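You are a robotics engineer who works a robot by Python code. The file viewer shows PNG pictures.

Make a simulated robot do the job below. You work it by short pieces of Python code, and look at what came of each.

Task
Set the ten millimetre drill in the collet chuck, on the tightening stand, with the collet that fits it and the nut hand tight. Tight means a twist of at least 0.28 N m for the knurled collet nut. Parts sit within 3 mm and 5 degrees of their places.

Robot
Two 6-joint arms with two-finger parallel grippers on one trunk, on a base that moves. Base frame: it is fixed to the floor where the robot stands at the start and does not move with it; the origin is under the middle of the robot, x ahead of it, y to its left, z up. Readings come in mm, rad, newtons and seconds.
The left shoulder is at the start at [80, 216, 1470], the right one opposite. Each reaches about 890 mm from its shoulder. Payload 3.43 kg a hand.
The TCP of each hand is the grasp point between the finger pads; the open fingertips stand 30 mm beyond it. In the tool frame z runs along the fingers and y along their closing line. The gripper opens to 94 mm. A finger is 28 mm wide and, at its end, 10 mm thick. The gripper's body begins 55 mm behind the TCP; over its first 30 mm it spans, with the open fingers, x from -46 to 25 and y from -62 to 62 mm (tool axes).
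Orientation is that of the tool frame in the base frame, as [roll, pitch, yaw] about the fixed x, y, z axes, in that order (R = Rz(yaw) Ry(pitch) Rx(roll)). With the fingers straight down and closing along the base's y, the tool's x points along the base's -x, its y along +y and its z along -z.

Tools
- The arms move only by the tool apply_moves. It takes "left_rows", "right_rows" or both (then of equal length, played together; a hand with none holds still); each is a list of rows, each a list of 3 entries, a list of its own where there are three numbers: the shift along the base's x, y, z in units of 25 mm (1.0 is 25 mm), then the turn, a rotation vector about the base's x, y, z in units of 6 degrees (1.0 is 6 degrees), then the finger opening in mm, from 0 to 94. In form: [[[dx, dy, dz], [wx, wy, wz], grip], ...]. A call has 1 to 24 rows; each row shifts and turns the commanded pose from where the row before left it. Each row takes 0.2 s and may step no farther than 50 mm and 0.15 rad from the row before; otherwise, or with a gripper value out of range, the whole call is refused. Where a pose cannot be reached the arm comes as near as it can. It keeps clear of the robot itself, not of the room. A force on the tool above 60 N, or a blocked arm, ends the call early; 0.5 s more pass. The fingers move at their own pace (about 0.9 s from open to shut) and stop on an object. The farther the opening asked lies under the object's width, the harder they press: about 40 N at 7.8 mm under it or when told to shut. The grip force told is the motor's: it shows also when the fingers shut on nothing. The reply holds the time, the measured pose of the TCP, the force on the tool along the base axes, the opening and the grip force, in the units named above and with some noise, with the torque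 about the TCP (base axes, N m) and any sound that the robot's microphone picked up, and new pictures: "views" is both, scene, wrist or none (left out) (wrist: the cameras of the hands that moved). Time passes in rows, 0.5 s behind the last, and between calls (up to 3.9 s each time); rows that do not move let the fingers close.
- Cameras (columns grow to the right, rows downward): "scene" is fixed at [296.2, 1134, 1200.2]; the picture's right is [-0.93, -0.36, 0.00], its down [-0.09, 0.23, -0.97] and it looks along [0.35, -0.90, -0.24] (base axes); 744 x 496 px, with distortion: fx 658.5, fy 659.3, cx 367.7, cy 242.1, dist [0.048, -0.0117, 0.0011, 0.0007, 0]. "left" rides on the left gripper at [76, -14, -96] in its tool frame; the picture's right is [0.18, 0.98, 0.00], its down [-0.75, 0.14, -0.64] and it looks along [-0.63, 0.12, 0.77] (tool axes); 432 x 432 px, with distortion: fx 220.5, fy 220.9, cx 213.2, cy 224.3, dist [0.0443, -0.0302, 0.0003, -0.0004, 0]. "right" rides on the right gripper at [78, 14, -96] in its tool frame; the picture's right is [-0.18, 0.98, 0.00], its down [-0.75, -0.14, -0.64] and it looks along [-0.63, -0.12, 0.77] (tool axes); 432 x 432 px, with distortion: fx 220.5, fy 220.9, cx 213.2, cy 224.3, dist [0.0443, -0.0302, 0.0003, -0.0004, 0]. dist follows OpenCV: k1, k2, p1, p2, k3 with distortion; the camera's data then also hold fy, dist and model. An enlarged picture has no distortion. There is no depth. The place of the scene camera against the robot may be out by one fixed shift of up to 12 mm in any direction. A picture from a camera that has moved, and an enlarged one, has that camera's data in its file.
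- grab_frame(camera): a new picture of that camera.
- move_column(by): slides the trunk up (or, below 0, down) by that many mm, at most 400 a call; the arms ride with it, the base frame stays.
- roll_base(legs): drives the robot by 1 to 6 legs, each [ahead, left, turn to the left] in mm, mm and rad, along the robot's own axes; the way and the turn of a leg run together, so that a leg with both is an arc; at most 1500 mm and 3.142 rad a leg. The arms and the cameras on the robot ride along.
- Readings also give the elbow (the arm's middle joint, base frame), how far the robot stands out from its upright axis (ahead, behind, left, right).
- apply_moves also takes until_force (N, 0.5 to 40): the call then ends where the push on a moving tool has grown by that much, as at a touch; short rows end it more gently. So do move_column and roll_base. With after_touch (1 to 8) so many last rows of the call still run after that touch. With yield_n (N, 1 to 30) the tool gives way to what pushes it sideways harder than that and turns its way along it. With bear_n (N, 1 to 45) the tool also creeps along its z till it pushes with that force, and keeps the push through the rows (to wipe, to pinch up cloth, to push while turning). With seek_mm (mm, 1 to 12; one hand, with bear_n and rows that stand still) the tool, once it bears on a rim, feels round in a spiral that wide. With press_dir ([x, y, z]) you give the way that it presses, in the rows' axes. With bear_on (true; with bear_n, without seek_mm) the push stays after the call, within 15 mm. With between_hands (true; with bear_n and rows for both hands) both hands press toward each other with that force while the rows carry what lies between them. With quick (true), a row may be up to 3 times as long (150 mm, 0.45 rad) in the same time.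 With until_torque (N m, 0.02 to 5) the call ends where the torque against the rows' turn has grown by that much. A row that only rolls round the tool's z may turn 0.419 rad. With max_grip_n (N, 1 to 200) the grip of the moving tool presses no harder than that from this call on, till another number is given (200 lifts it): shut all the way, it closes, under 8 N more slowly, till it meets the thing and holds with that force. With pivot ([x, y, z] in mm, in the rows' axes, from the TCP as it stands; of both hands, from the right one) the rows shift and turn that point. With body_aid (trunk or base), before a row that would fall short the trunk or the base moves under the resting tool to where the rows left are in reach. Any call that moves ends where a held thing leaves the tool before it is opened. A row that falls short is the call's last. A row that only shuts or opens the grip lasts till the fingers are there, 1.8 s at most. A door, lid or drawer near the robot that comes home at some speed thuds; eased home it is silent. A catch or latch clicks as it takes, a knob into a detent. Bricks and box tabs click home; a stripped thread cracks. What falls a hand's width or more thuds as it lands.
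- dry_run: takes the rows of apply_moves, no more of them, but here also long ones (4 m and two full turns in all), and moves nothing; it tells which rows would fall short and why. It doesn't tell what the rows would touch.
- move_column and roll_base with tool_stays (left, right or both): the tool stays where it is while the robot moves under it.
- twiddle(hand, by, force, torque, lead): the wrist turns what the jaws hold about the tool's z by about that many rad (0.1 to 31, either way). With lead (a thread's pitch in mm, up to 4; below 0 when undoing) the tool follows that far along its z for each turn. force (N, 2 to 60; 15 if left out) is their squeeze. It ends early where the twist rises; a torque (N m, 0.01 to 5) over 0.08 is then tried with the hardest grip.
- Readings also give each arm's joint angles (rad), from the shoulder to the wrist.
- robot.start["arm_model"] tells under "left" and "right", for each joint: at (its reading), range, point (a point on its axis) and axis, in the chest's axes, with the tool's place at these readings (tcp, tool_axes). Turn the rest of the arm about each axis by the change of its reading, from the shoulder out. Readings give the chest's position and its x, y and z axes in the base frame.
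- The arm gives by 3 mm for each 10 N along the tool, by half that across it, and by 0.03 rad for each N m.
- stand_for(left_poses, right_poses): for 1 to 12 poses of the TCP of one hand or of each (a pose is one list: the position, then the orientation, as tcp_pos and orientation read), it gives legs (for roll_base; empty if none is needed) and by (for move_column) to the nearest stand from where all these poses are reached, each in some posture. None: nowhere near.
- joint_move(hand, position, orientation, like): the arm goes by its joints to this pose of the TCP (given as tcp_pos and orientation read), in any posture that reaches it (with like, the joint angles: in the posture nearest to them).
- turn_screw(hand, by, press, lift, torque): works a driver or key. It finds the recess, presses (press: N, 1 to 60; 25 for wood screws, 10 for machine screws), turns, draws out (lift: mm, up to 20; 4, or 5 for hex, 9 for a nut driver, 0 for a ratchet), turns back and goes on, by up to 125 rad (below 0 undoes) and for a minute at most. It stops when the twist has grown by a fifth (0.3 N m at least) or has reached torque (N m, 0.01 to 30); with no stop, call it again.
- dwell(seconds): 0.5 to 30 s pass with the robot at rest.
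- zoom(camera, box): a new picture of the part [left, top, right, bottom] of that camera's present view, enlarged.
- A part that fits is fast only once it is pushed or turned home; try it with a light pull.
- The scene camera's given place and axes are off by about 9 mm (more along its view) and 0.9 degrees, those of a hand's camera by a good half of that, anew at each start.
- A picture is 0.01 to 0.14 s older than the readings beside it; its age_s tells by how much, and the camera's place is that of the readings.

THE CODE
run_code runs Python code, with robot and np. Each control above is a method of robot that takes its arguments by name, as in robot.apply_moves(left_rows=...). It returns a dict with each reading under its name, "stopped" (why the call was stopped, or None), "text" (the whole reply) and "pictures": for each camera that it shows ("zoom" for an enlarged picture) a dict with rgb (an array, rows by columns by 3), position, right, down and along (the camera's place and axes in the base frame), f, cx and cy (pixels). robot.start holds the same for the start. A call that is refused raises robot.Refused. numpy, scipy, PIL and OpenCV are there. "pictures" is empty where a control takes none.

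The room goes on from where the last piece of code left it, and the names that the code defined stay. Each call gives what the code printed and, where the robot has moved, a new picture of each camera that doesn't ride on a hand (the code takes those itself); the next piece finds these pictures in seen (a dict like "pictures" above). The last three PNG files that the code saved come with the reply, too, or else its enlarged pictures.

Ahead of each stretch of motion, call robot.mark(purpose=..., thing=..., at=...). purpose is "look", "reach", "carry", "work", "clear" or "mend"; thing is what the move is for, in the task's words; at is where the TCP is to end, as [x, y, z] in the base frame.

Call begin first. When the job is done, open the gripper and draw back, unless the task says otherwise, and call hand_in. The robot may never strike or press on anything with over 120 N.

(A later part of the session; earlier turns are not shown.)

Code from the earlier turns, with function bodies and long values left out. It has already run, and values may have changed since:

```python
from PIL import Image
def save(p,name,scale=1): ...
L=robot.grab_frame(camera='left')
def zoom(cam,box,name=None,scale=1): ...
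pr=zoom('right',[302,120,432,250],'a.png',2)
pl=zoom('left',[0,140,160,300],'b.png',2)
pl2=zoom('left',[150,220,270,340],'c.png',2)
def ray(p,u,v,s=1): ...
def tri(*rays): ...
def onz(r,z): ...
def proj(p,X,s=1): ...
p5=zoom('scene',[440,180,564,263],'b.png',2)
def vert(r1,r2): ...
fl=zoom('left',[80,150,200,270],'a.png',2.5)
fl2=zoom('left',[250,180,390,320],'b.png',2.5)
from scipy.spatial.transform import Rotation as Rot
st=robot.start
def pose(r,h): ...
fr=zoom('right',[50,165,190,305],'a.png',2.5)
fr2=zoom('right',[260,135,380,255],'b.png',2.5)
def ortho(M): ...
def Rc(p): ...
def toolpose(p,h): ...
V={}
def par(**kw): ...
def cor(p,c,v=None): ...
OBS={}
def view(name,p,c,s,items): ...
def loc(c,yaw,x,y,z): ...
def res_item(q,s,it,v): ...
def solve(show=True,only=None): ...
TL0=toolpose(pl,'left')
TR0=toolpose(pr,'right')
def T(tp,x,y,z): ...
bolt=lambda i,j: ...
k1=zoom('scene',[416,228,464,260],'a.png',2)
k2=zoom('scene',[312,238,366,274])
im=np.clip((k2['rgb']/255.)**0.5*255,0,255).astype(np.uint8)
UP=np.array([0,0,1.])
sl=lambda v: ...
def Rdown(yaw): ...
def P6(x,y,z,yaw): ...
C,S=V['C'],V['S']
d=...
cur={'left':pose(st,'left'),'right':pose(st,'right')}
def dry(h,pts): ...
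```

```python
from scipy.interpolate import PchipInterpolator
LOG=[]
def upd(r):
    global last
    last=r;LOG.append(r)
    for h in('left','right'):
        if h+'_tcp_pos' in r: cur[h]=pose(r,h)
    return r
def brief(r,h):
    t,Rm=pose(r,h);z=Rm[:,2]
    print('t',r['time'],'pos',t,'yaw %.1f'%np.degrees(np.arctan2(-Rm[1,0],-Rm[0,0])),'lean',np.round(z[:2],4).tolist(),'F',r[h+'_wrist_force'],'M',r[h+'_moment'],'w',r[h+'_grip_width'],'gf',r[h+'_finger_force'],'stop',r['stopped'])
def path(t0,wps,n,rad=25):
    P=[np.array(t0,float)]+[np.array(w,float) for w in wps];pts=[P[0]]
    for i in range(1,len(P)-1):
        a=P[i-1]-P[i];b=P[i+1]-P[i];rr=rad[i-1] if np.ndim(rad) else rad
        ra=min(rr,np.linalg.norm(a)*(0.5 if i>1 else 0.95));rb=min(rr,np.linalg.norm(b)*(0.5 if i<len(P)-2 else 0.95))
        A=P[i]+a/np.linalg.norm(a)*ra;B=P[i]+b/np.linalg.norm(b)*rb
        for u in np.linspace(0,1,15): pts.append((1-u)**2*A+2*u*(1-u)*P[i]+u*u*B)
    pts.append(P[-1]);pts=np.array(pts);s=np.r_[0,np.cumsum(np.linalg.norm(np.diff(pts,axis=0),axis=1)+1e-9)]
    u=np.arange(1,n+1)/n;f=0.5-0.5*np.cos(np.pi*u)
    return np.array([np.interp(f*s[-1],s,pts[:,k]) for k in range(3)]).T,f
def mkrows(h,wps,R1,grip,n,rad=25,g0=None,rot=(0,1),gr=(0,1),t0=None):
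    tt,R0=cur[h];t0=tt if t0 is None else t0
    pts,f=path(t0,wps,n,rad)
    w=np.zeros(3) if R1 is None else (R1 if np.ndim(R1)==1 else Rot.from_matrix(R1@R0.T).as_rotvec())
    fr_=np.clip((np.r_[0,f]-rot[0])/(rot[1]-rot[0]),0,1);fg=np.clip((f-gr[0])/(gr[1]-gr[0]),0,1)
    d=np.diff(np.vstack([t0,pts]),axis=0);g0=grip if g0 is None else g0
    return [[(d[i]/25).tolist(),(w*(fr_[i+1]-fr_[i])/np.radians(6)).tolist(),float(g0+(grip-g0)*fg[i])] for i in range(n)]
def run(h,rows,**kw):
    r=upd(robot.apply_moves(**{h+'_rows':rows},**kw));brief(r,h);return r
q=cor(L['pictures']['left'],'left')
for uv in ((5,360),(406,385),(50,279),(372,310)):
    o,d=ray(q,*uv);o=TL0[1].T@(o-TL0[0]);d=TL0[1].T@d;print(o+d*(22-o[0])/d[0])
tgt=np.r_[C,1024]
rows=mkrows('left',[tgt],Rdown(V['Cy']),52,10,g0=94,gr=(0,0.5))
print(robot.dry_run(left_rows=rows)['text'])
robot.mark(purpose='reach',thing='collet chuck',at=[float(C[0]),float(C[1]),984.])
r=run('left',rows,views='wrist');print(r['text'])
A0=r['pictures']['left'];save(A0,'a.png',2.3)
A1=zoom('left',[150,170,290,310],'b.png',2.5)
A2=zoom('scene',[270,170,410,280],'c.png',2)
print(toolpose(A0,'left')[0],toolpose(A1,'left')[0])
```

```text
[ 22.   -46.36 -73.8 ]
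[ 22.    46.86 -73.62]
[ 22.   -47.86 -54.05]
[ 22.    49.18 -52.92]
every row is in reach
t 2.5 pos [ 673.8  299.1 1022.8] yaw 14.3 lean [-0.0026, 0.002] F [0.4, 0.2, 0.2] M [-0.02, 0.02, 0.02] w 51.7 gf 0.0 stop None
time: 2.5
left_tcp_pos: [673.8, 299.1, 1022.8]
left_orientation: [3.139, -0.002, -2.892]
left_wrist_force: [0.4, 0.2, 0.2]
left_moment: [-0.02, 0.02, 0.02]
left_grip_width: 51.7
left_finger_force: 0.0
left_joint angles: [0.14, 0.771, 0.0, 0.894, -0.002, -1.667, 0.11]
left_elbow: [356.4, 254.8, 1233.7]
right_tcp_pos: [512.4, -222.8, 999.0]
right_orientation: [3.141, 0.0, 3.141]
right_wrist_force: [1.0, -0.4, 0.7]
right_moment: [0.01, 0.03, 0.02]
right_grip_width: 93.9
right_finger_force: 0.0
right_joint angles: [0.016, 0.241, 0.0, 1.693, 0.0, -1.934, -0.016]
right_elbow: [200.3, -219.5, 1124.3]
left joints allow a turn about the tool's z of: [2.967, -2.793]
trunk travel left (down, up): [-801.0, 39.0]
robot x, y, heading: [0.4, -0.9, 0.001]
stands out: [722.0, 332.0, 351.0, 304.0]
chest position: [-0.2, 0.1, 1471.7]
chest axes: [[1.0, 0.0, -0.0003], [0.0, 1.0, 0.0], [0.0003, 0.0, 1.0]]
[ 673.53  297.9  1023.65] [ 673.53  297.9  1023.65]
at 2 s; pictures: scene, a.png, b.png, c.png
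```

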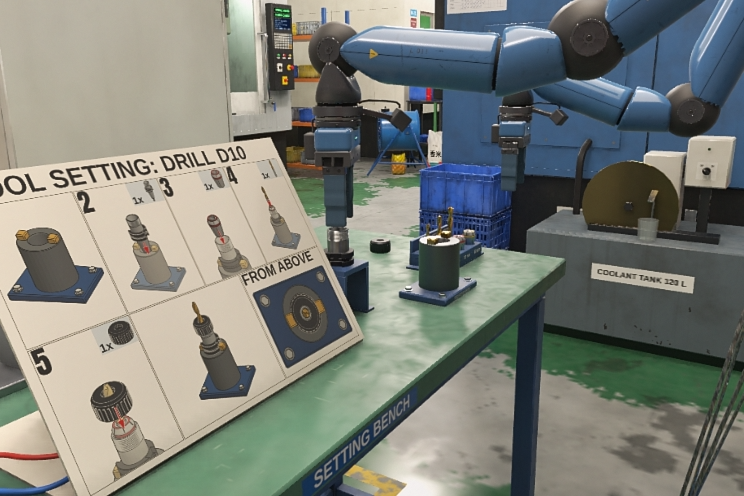

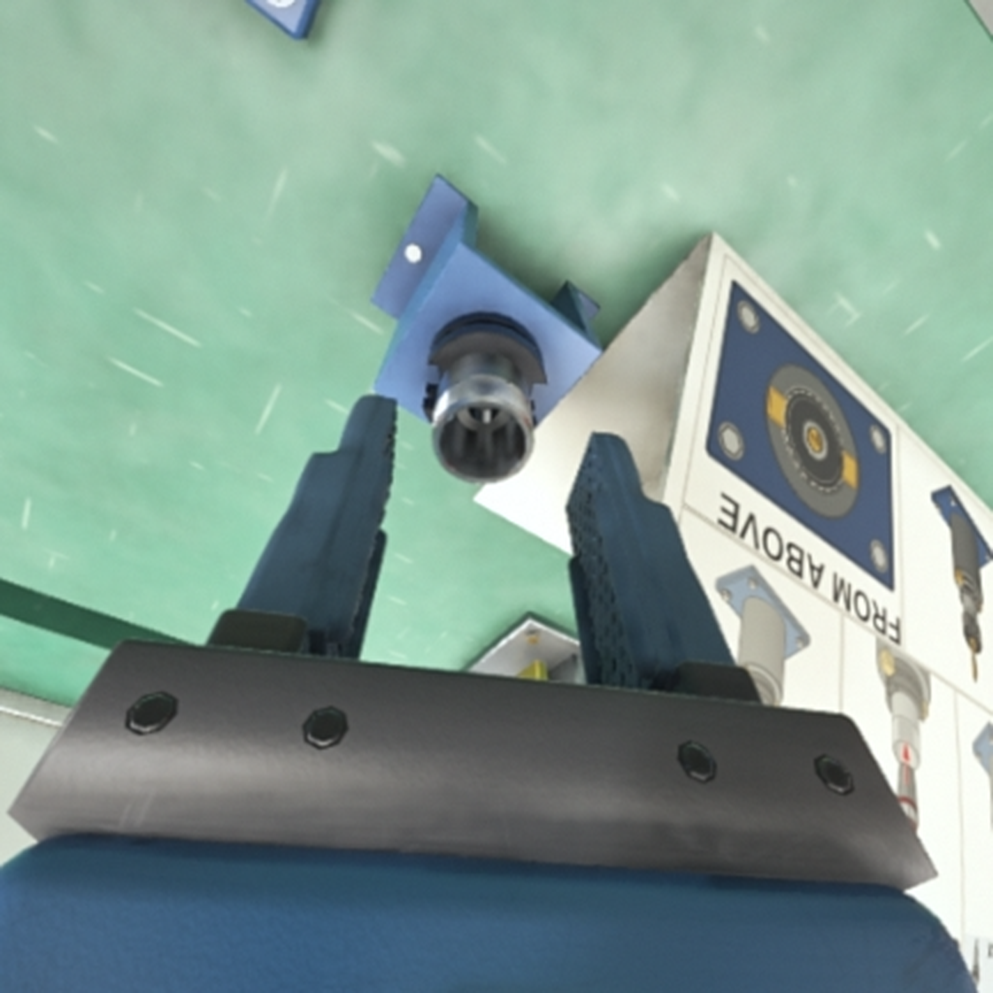

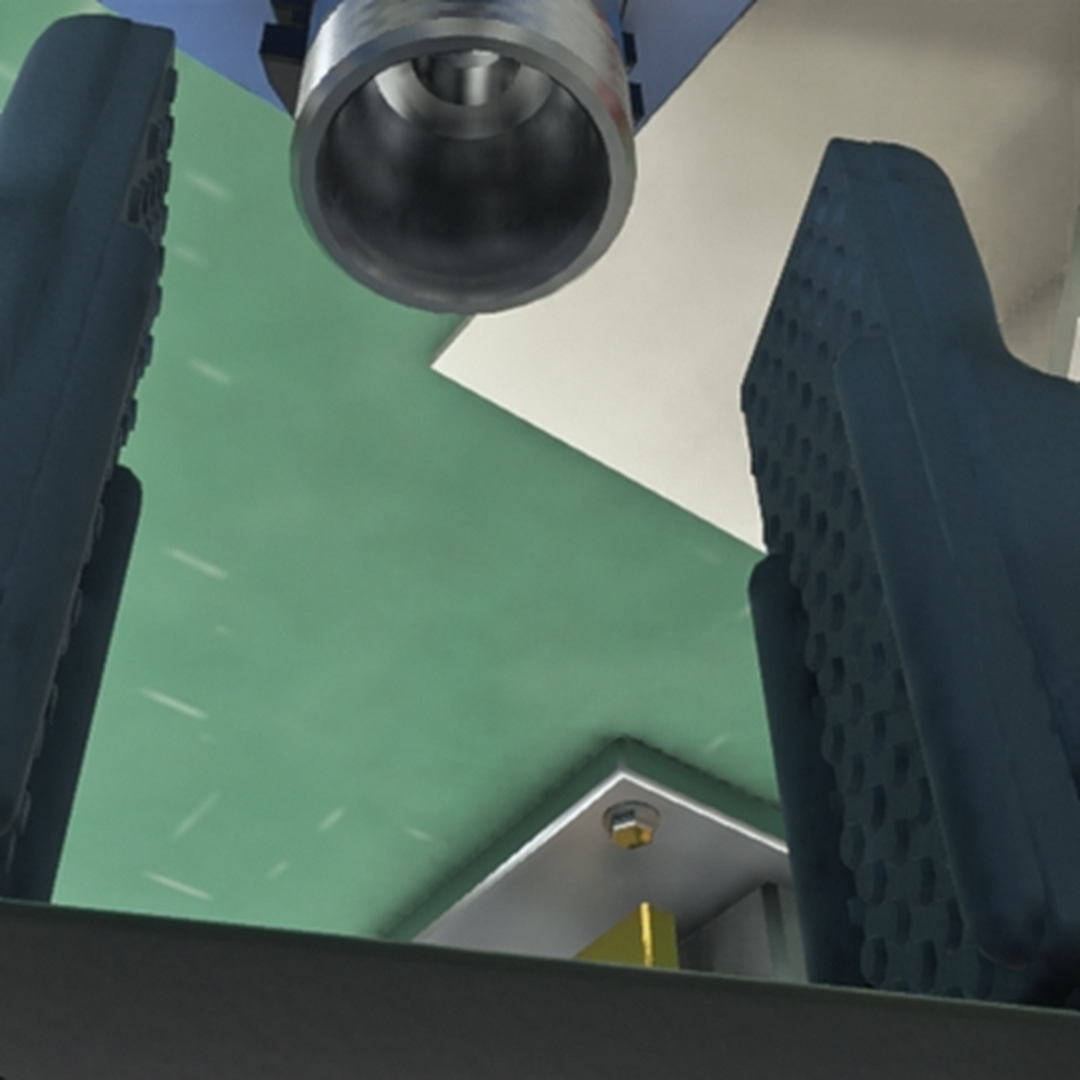

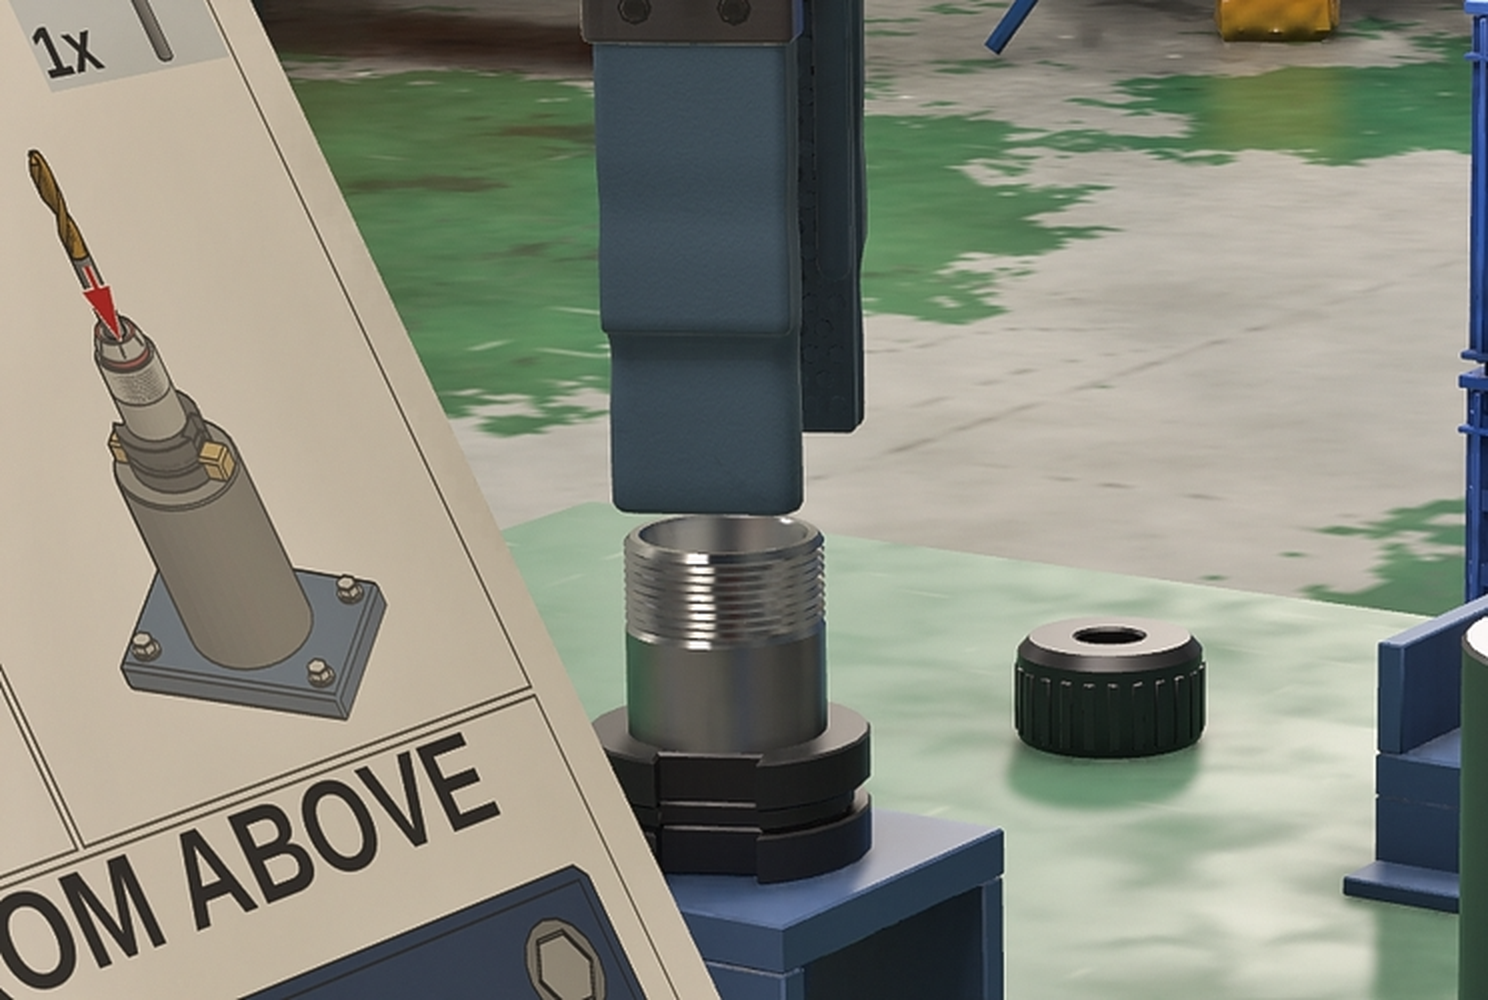

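```python
A3=zoom('left',[140,65,290,215],'a.png',2.5)
A4=zoom('scene',[400,190,524,273],'b.png',2)
A5=zoom('scene',[460,125,584,208],'c.png',2)
Rn=robot.grab_frame(camera='right')['pictures']['right'];print(toolpose(Rn,'right')[0],TR0[0])
rA=r
```

```text
[ 513.16 -221.12  997.87] [ 512.78 -221.12  998.29]
at 2 s; pictures: a.png, b.png, c.png
```

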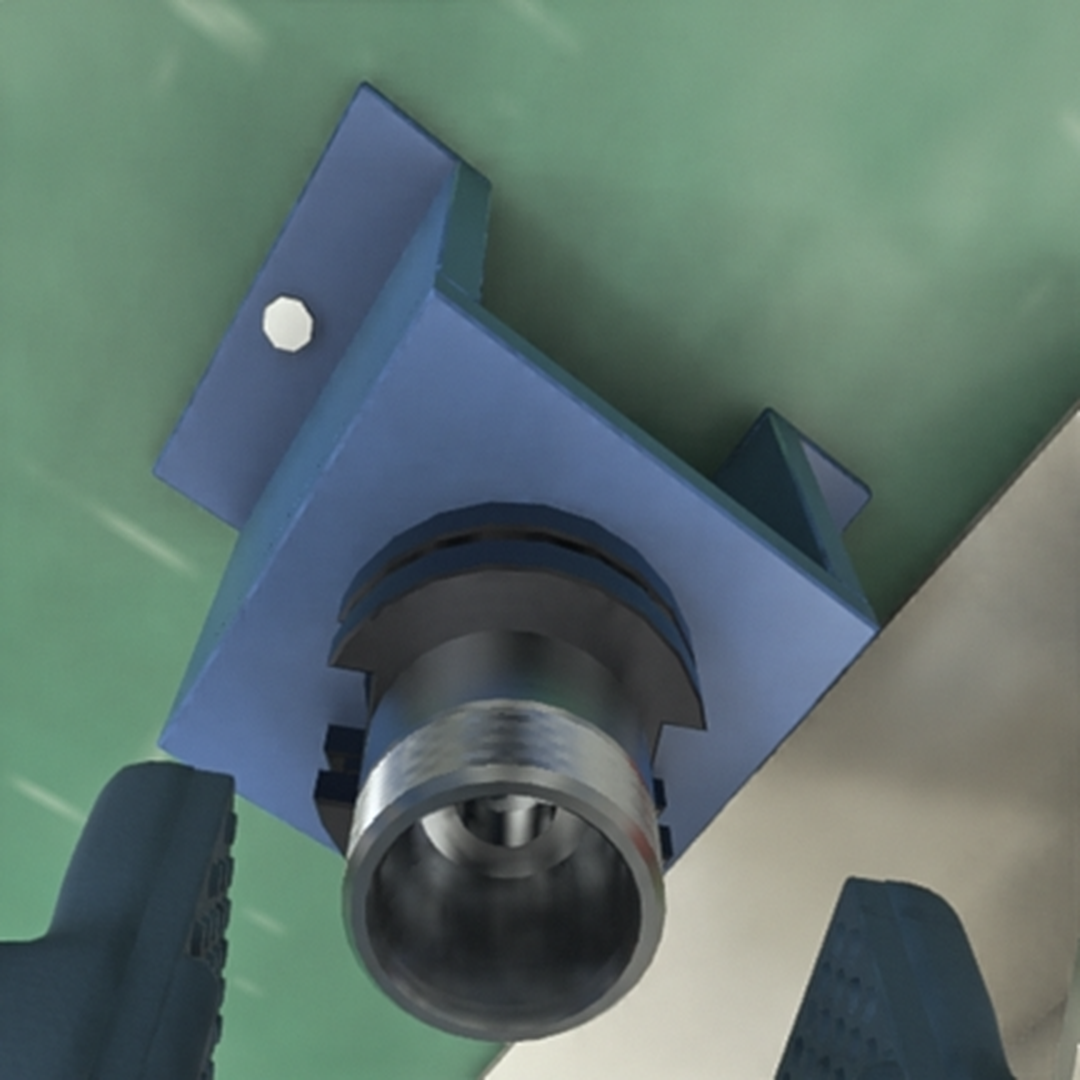

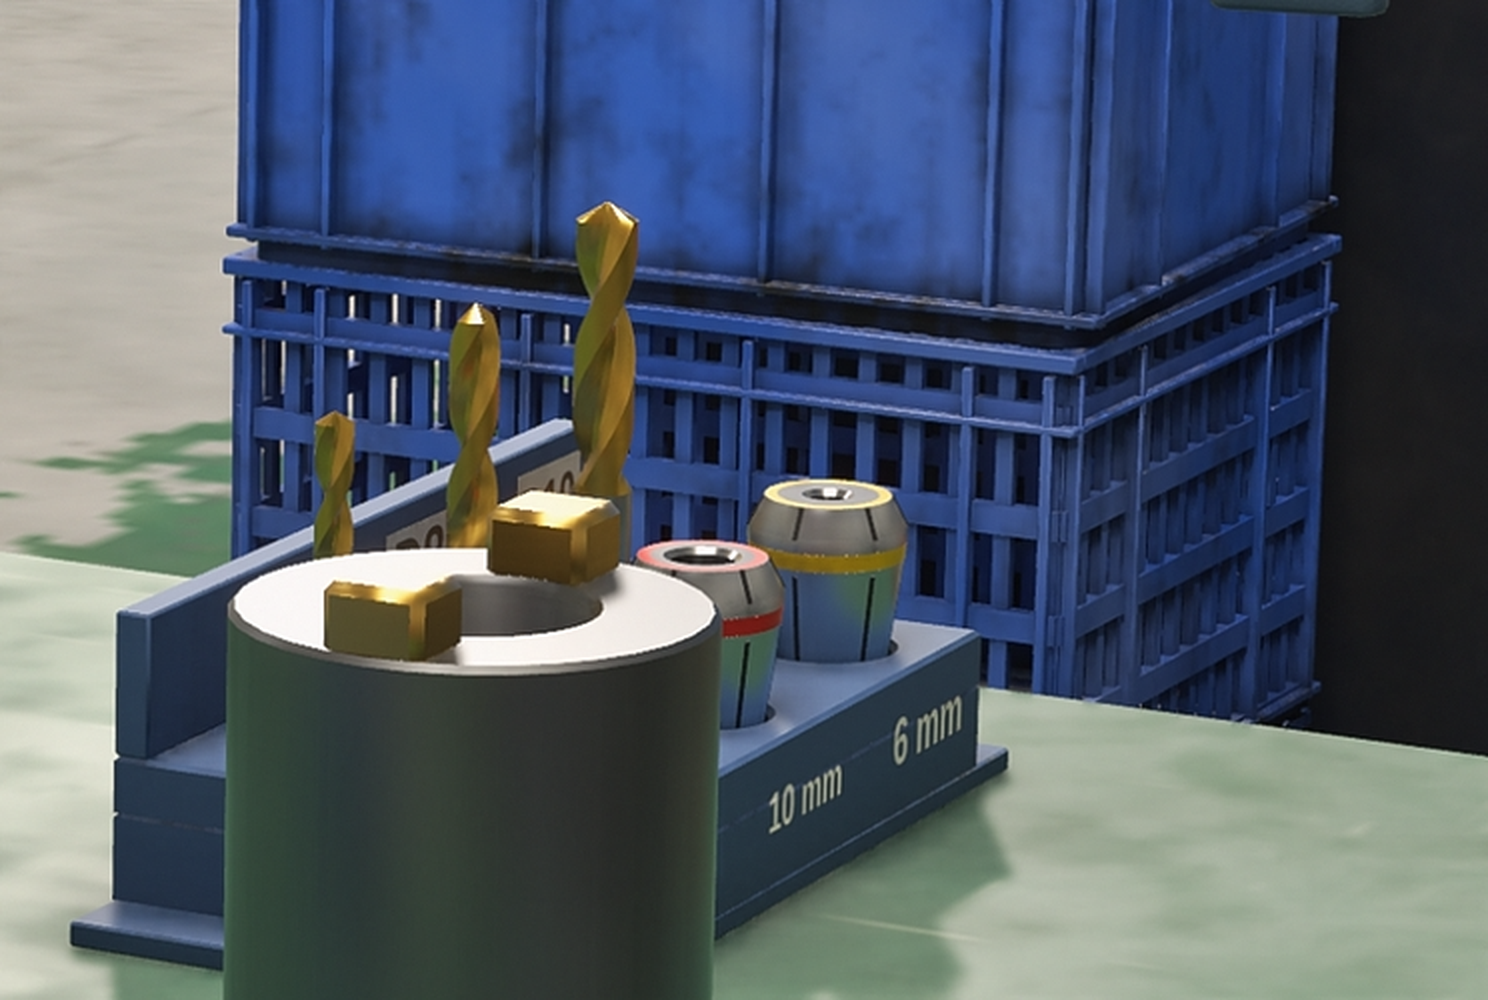

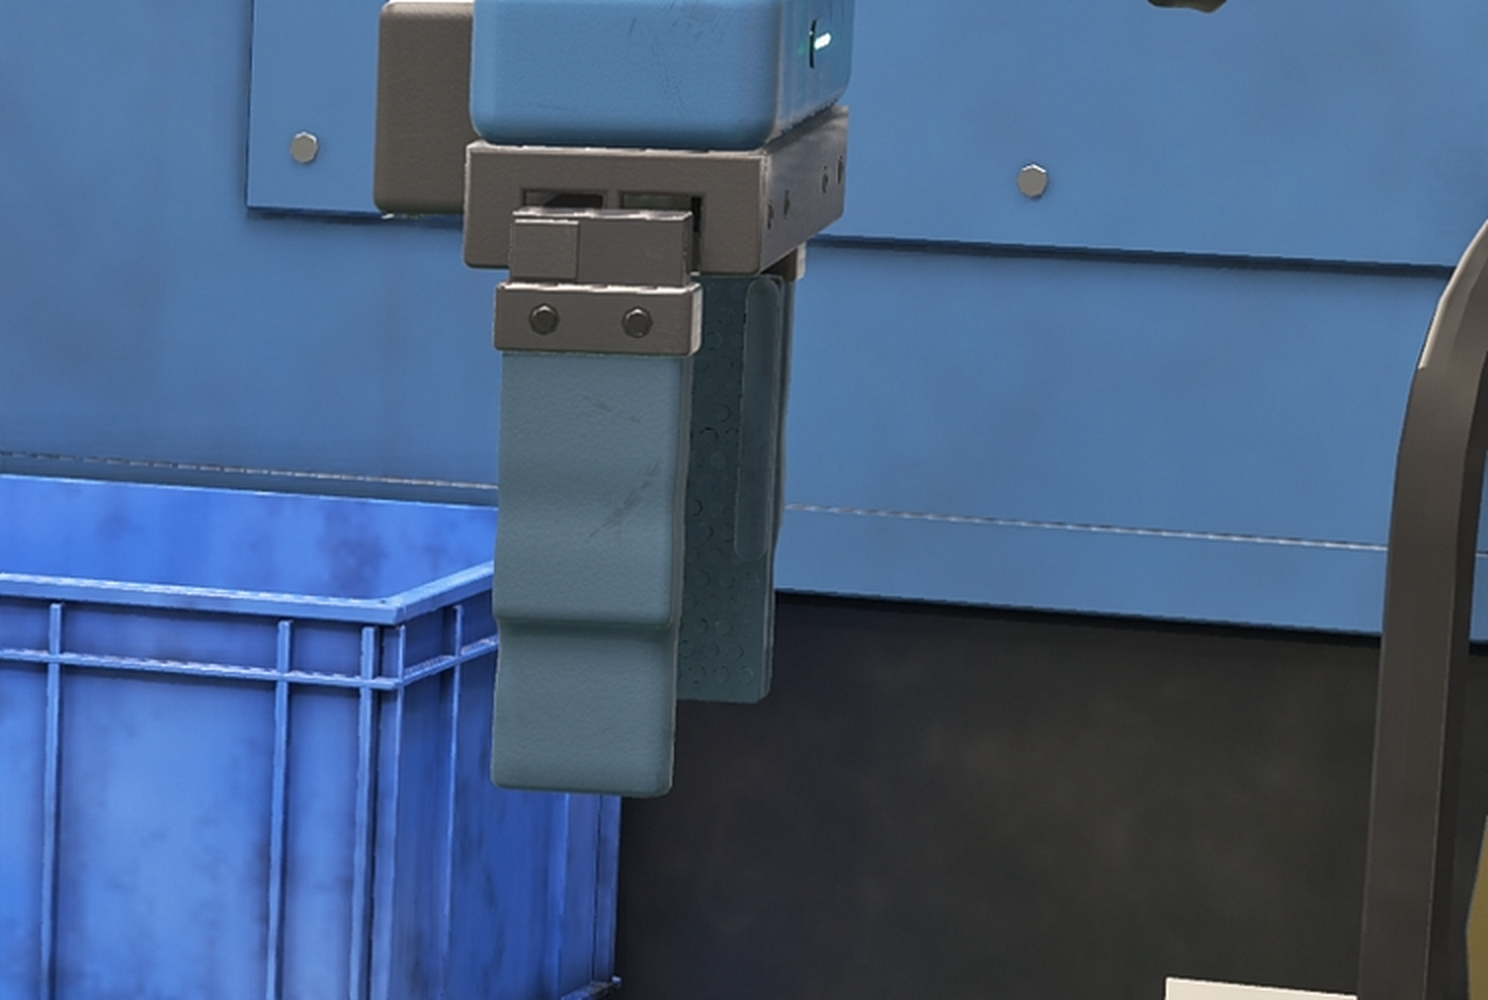

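```python
def cor(p,c,v=None):
    v=v or V
    R0=Rc(p);R1=R0@Rot.from_rotvec(v[c+'_r']).as_matrix()
    q=dict(p);q['position']=p['position']+R0@v[c+'_t']+(v[p['stn']] if 'stn' in p else 0);q['right'],q['down'],q['along']=R1.T;return q
STN={}
def station(name,h,pics,sig=0.8):
    STN[name]=toolpose(pics[0],h);par(**{name:([0,0,0],sig)})
    for p in pics:p['stn']=name
def TT(v,n,x,y,z): return STN[n][0]+v[n]+STN[n][1]@np.array([x,y,z],float)
station('L0','left',[pl,pl2,fl,fl2]);station('R0','right',[pr,fr,fr2]);station('L1','left',[A1,A3])
def tip(n,i,j,w): return lambda v:TT(v,n,i*v['fw'],j*(v['fg']-47+w/2),v['fz'])
def vedge(n,i,j,w,dy=0): return lambda v:(TT(v,n,i*v['fw'],j*(v['fg']-47+w/2+dy),0),STN[n][1][:,2])
def bedge(n,j,w,dy=0): return lambda v:(TT(v,n,0,j*(v['fg']-47+w/2+dy),v['fz']),STN[n][1][:,0])
view('fl',fl,'left',2.5,[('pt',tip('L0',1,-1,94),(508,156),.25),('pt',tip('L0',-1,-1,94),(522,492),.4)])
view('fl2',fl2,'left',2.5,[('pt',tip('L0',1,1,94),(310,98),.25),('pt',tip('L0',-1,1,94),(192,348),.25)])
view('fr',fr,'right',2.5,[('pt',tip('R0',1,-1,94),(682,113),.25),('pt',tip('R0',-1,-1,94),(792,362),.25)])
view('fr2',fr2,'right',2.5,[('pt',tip('R0',1,1,94),(225,177),.25),('pt',tip('R0',-1,1,94),(218,525),.3),('pt',lambda v:np.r_[v['yel'],v['Kz']],(921,397),.3),
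   ('pt',lambda v:v['rc'],(684,153),.5),('pt',lambda v:np.r_[v['rc2'],v['z0']+v['hf']],(490,79),.5)])
par(rc=([548,-100,878],20),rc2=([545,-115],20))
view('p5',p5,'scene',2,[('line',bedge('L0',1,94,9),[(450,927),(660,946)],.4),('line',bedge('L0',-1,94),[(720,713),(830,722)],.3),('line',vedge('L0',1,-1,94),[(849,690)],.5),('line',vedge('L0',1,1,94),[(695,880)],.4),('line',vedge('L0',-1,1,94,8),[(413,890)],.4)])
view('A5',A5,'scene',2,[('line',bedge('R0',1,94,9),[(510,789),(650,798)],.4),('line',bedge('R0',-1,94),[(690,699),(750,703)],.3),('line',vedge('R0',1,1,94),[(673,760)],.4),('line',vedge('R0',-1,1,94,8),[(492,760)],.4)])
view('A2',A2,'scene',2,[('line',bedge('L1',1,51.7,9),[(630,512),(785,515)],.4),('line',bedge('L1',-1,51.7),[(815,432),(850,433)],.3),('line',vedge('L1',1,1,51.7),[(803,480)],.4),('line',vedge('L1',-1,1,51.7,8),[(612,480)],.4)])
view('A4',A4,'scene',2,[('pt',lambda v:v['rc'],(980,632),.4),('pt',lambda v:np.r_[v['rc2'],v['z0']+v['hf']],(1008,749),.4)])
par(CRi=(12.7,1),ht=(32,2))
hp=lambda i,j,b,z:(lambda v:loc(v['C'],v['Hy'],i*v['ha'],j*v[b],{'0':v['z0'],'f':v['z0']+v['hf'],'t':v['Fb']}[z]))
view('A1',A1,'left',2.5,[('pt',tip('L1',1,-1,51.7),(175,28),.25),('pt',tip('L1',1,1,51.7),(831,137),.25),('pt',tip('L1',-1,1,51.7),(741,390),.3)])
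view('A3',A3,'left',2.5,[('cir',lambda v:(np.r_[v['C'],v['Cz']],v['CRi']),[(366,905),(641,915),(505,794),(500,1020),(406,830),(600,828)],.2),
  ('cir',lambda v:(np.r_[v['C'],v['Cz']-1],v['CR']-0.5),[(343,905),(665,905),(510,1042),(390,1000),(620,998)],.3),
  ('pt',lambda v:loc(v['C'],v['Cy'],-v['sw'],-sl(v),v['Ft']),(329,664),.3),('pt',lambda v:loc(v['C'],v['Cy'],-v['sw'],sl(v),v['Ft']),(707,730),.3),
  ('pt',hp(-1,-1,'hb','f'),(362,85),.5),('pt',hp(1,-1,'hb','f'),(153,474),.5),('pt',hp(-1,1,'hb','f'),(873,493),.5),('pt',hp(-1,1,'hb2','0'),(769,406),.5),('pt',hp(-1,-1,'hb2','0'),(492,183),.5),
  ('pt',hp(-1,-1,'ht','t'),(435,286),.4),('pt',hp(1,-1,'ht','t'),(158,748),.4),('pt',hp(-1,1,'ht','t'),(880,629),.4)])
OBS['p2'][3].extend([('pt',hp(-1,-1,'ht','t'),(823,557),.3),('pt',hp(-1,1,'ht','t'),(531,688),.3)])
solve()
print('chuck in tool',STN['L1'][1].T@(np.r_[V['C'],V['Cz']]-TT(V,'L1',0,0,0)), np.r_[V['C'],V['Cz']]-TT(V,'L1',0,0,0))
```

```text
scene_t [-3.01, 5.15, -6.25] +- [1.967, 1.537, 3.451]
scene_r [-0.0028, -0.0025, 0.0068] +- [0.001, 0.002, 0.001]
left_t [1.34, -5.78, 0.56] +- [0.341, 0.333, 0.61]
left_r [-0.0079, -0.0067, 0.0013] +- [0.002, 0.002, 0.002]
right_t [0.69, 5.92, -4.82] +- [0.847, 0.705, 0.697]
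right_r [-0.0011, -0.0002, -0.0078] +- [0.004, 0.005, 0.002]
fw 13.89 +- [0.092]
fg 47.74 +- [0.174]
fz 30.01 +- [0.297]
z0 850.64 +- [0.847]
S [565.88, 146.59] +- [0.59, 1.041]
Sy -0.1897 +- [0.004]
Sz 937.68 +- [0.662]
SR 32.71 +- [0.136]
ba 29.87 +- [0.227]
bb 47.63 +- [0.358]
bh 16.54 +- [0.476]
C [675.9, 297.95] +- [0.751, 0.651]
Cz 981.43 +- [0.657]
CR 15.95 +- [0.085]
Hy -0.1864 +- [0.003]
ha 31.82 +- [0.175]
hb 47.61 +- [0.265]
hb2 26.22 +- [0.249]
hf 3.08 +- [0.364]
studz 862.59 +- [1.471]
red [578.16, -33.37] +- [0.703, 1.17]
yel [569.35, -80.31] +- [0.709, 0.984]
Kz 902.06 +- [0.73]
key1 [561.23, 122.78, 946.84] +- [0.756, 1.215, 0.798]
rf [658.14, 36.73] +- [1.023, 1.65]
sh [604.66, 377.26, 854.08] +- [1.406, 1.215, 1.45]
Cy 0.2469 +- [0.005]
FR 22.62 +- [0.124]
sw 8.01 +- [0.068]
Fb 929.82 +- [0.651]
Ft 949.43 +- [0.638]
kw 7.33 +- [0.116]
ko 30.82 +- [0.246]
ki 17.25 +- [0.217]
kc 1.52 +- [0.127]
SRi 16.94 +- [0.213]
L0 [0.7453, -0.4265, 0.0586] +- [0.678, 0.635, 0.559]
R0 [0.01, -0.03, 1.0] +- [0.7, 0.777, 0.642]
L1 [-0.8795, 0.3994, -0.8698] +- [0.723, 0.631, 0.558]
rc [547.91, -98.83, 876.68] +- [0.762, 1.051, 0.816]
rc2 [545.35, -113.0] +- [0.772, 1.061]
CRi 13.27 +- [0.121]
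ht 31.8 +- [0.231]
fl [0.08, 0.23]
fl2 [0.16, 0.08]
fr [0.1, 0.24]
fr2 [0.15, 0.35, 0.05, 0.18, 0.05]
p5 [0.27, 0.32, 0.28, 0.29, 0.13]
p3 [0.04, 0.04, 0.15, 0.17, 0.29]
p1 [0.15, 0.1, 0.08, 0.15]
pr [0.03, 0.04]
pl [0.19, 0.41, 0.42, 1.3]
p4 [0.08, 0.13, 0.34]
pl2 [0.34, 0.07, 0.15, 0.36, 0.17, 0.07, 0.03]
p2 [0.02, 0.15, 0.35, 0.53]
S0 [0.09]
k2 [0.1, 0.05, 0.05, 0.01, 0.15, 0.11]
k1 [0.1, 0.05, 0.07, 0.12, 0.07, 0.04, 0.1, 0.03, 0.41]
A5 [0.39, 0.17, 0.21, 0.28]
A2 [0.29, 0.27, 0.31, 0.03]
A4 [0.1, 0.14]
A1 [0.23, 0.23, 0.24]
A3 [0.69, 0.43, 0.11, 0.12, 0.49, 0.19, 0.25, 0.21, 0.3, 0.21, 0.19, 0.12]
chuck in tool [-3.05 -1.2  41.35] [  3.26  -0.35 -41.35]
at 2 s; pictures: none, as the robot has not moved
```

```python
tgt=cur['left'][0]+[3.1,-0.35,-38.5]
rows=mkrows('left',[tgt],None,46,5,g0=52)
rows+=[[[0,0,0],[0,0,0],0]]
robot.mark(purpose='reach',thing='collet chuck',at=tgt.tolist())
r=run('left',rows,views='wrist',max_grip_n=40)
B1=zoom('left',[130,110,310,290],'a.png',2.3)
B2=zoom('scene',[280,200,404,283],'b.png',2)
print(toolpose(B1,'left')[0])
```

```text
t 4.7 pos [675.7 299.6 984.3] yaw 14.3 lean [0.0006, 0.0018] F [1.2, 1.2, 0.8] M [0.04, -0.03, 0.0] w 32.1 gf 39.6 stop None
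[677.22 297.89 985.82]
at 5 s; pictures: scene, a.png, b.png
```

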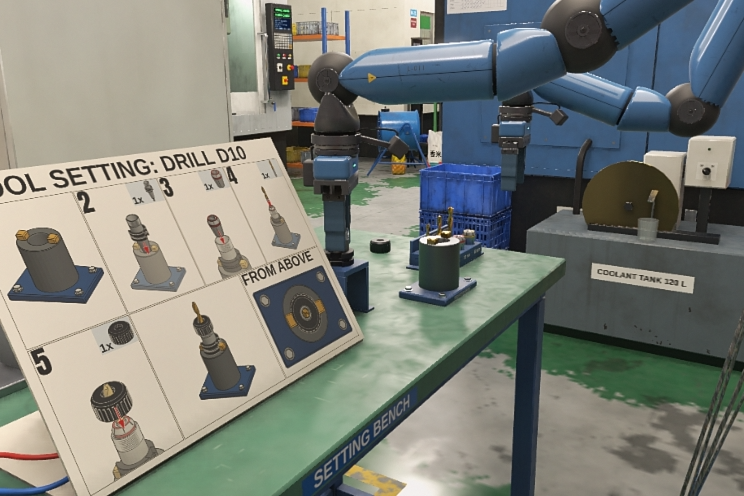

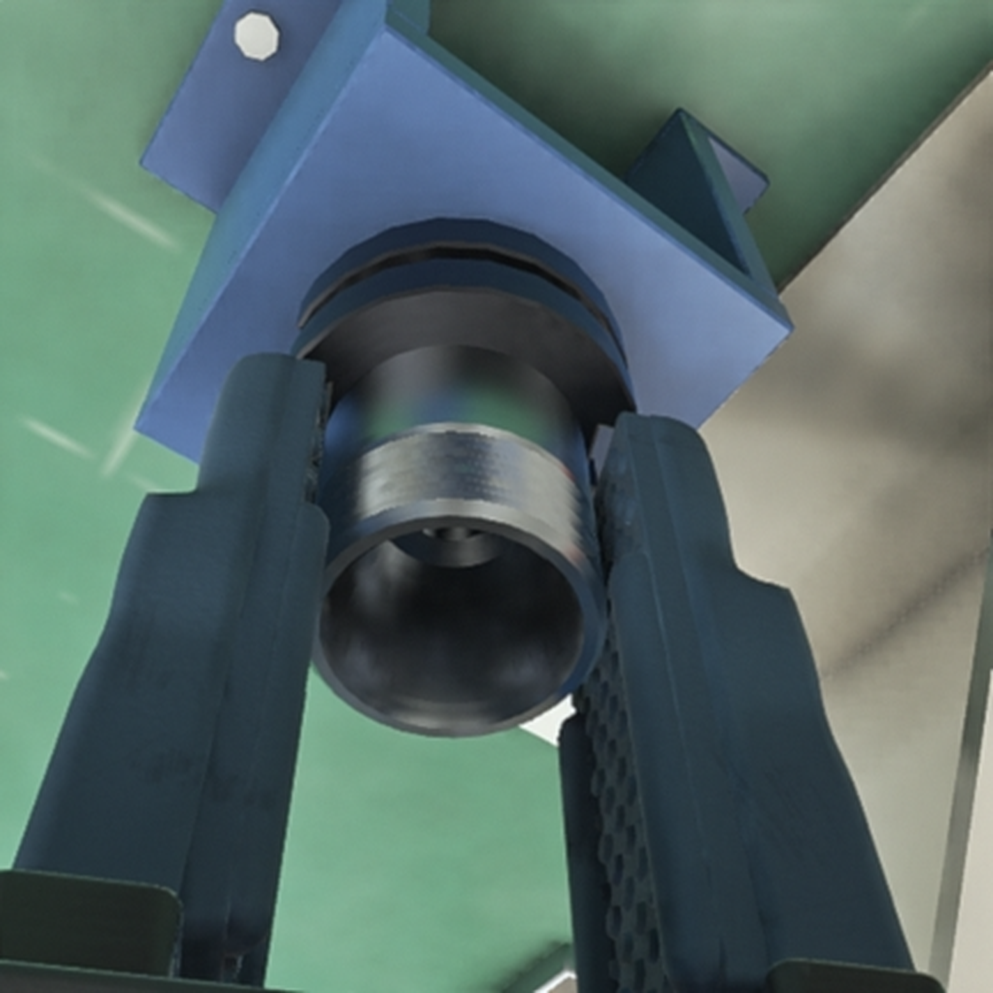

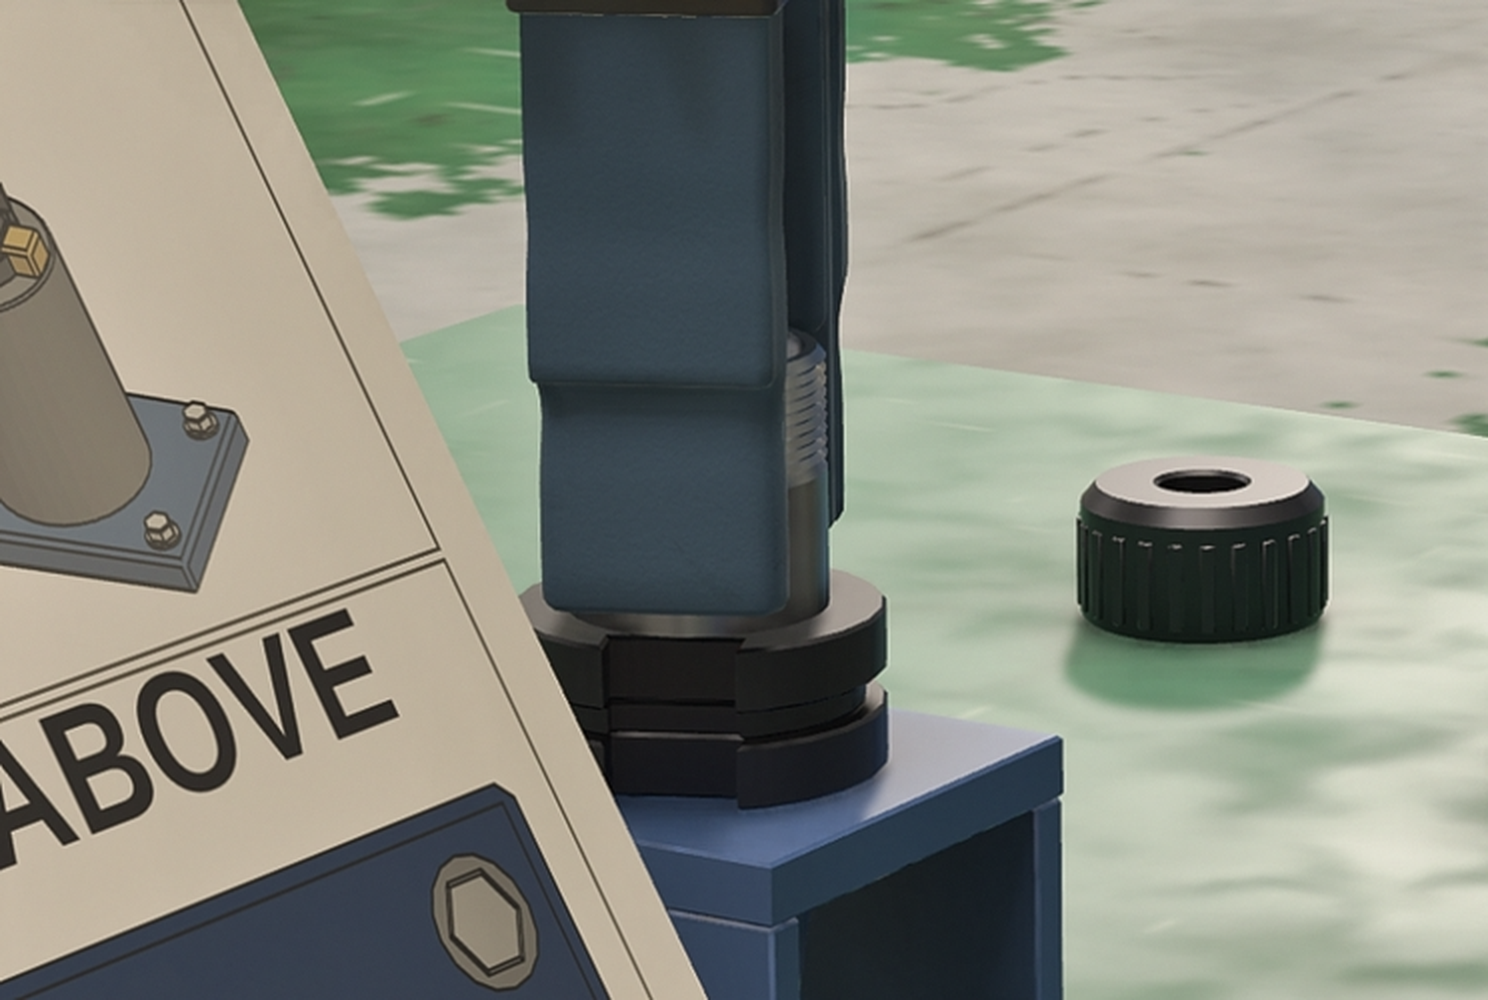

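```python
S=V['S'];C=V['C']
robot.mark(purpose='carry',thing='collet chuck',at=[float(S[0]),float(S[1]),993.])
r=upd(robot.move_column(by=35));brief(r,'left');print(r['trunk travel left (down, up)'])
t=cur['left'][0];d=S-C
rows=mkrows('left',[[t[0],t[1],1080],[t[0]+d[0],t[1]+d[1],1079],[t[0]+d[0],t[1]+d[1],1021]],np.array([0,0,float(V['Sy']-V['Cy'])]),0,20,rad=[17,12],rot=(0.17,0.75))
dr=robot.dry_run(left_rows=rows)['text'];print(dr)
if dr.startswith('every') and r['stopped'] is None:
    r=run('left',rows,views='wrist')
    D0=r['pictures']['left']
    D1=zoom('left',[125,70,305,250],'a.png',2.5)
    D2=zoom('scene',[380,190,504,273],'b.png',2)
    D3=zoom('scene',[410,213,470,253]);Image.fromarray(np.clip((D3['rgb']/255.)**0.6*255,0,255).astype(np.uint8)).resize((1488,1000),Image.LANCZOS).save('c.png')
    print(toolpose(D1,'left')[0])
```

```text
t 5.8 pos [ 675.6  298.6 1018.2] yaw 14.2 lean [-0.0031, 0.004] F [-0.8, -0.5, -5.6] M [0.0, 0.05, -0.02] w 32.1 gf 39.9 stop None
[-836.0, 4.0]
every row is in reach
t 10.7 pos [ 567.1  147.  1024.4] yaw -10.8 lean [-0.0007, 0.0018] F [-0.2, 0.7, -5.6] M [0.0, 0.01, -0.01] w 32.1 gf 40.5 stop None
[ 565.57  147.01 1024.92]
at 11 s; pictures: scene, a.png, b.png, c.png
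```

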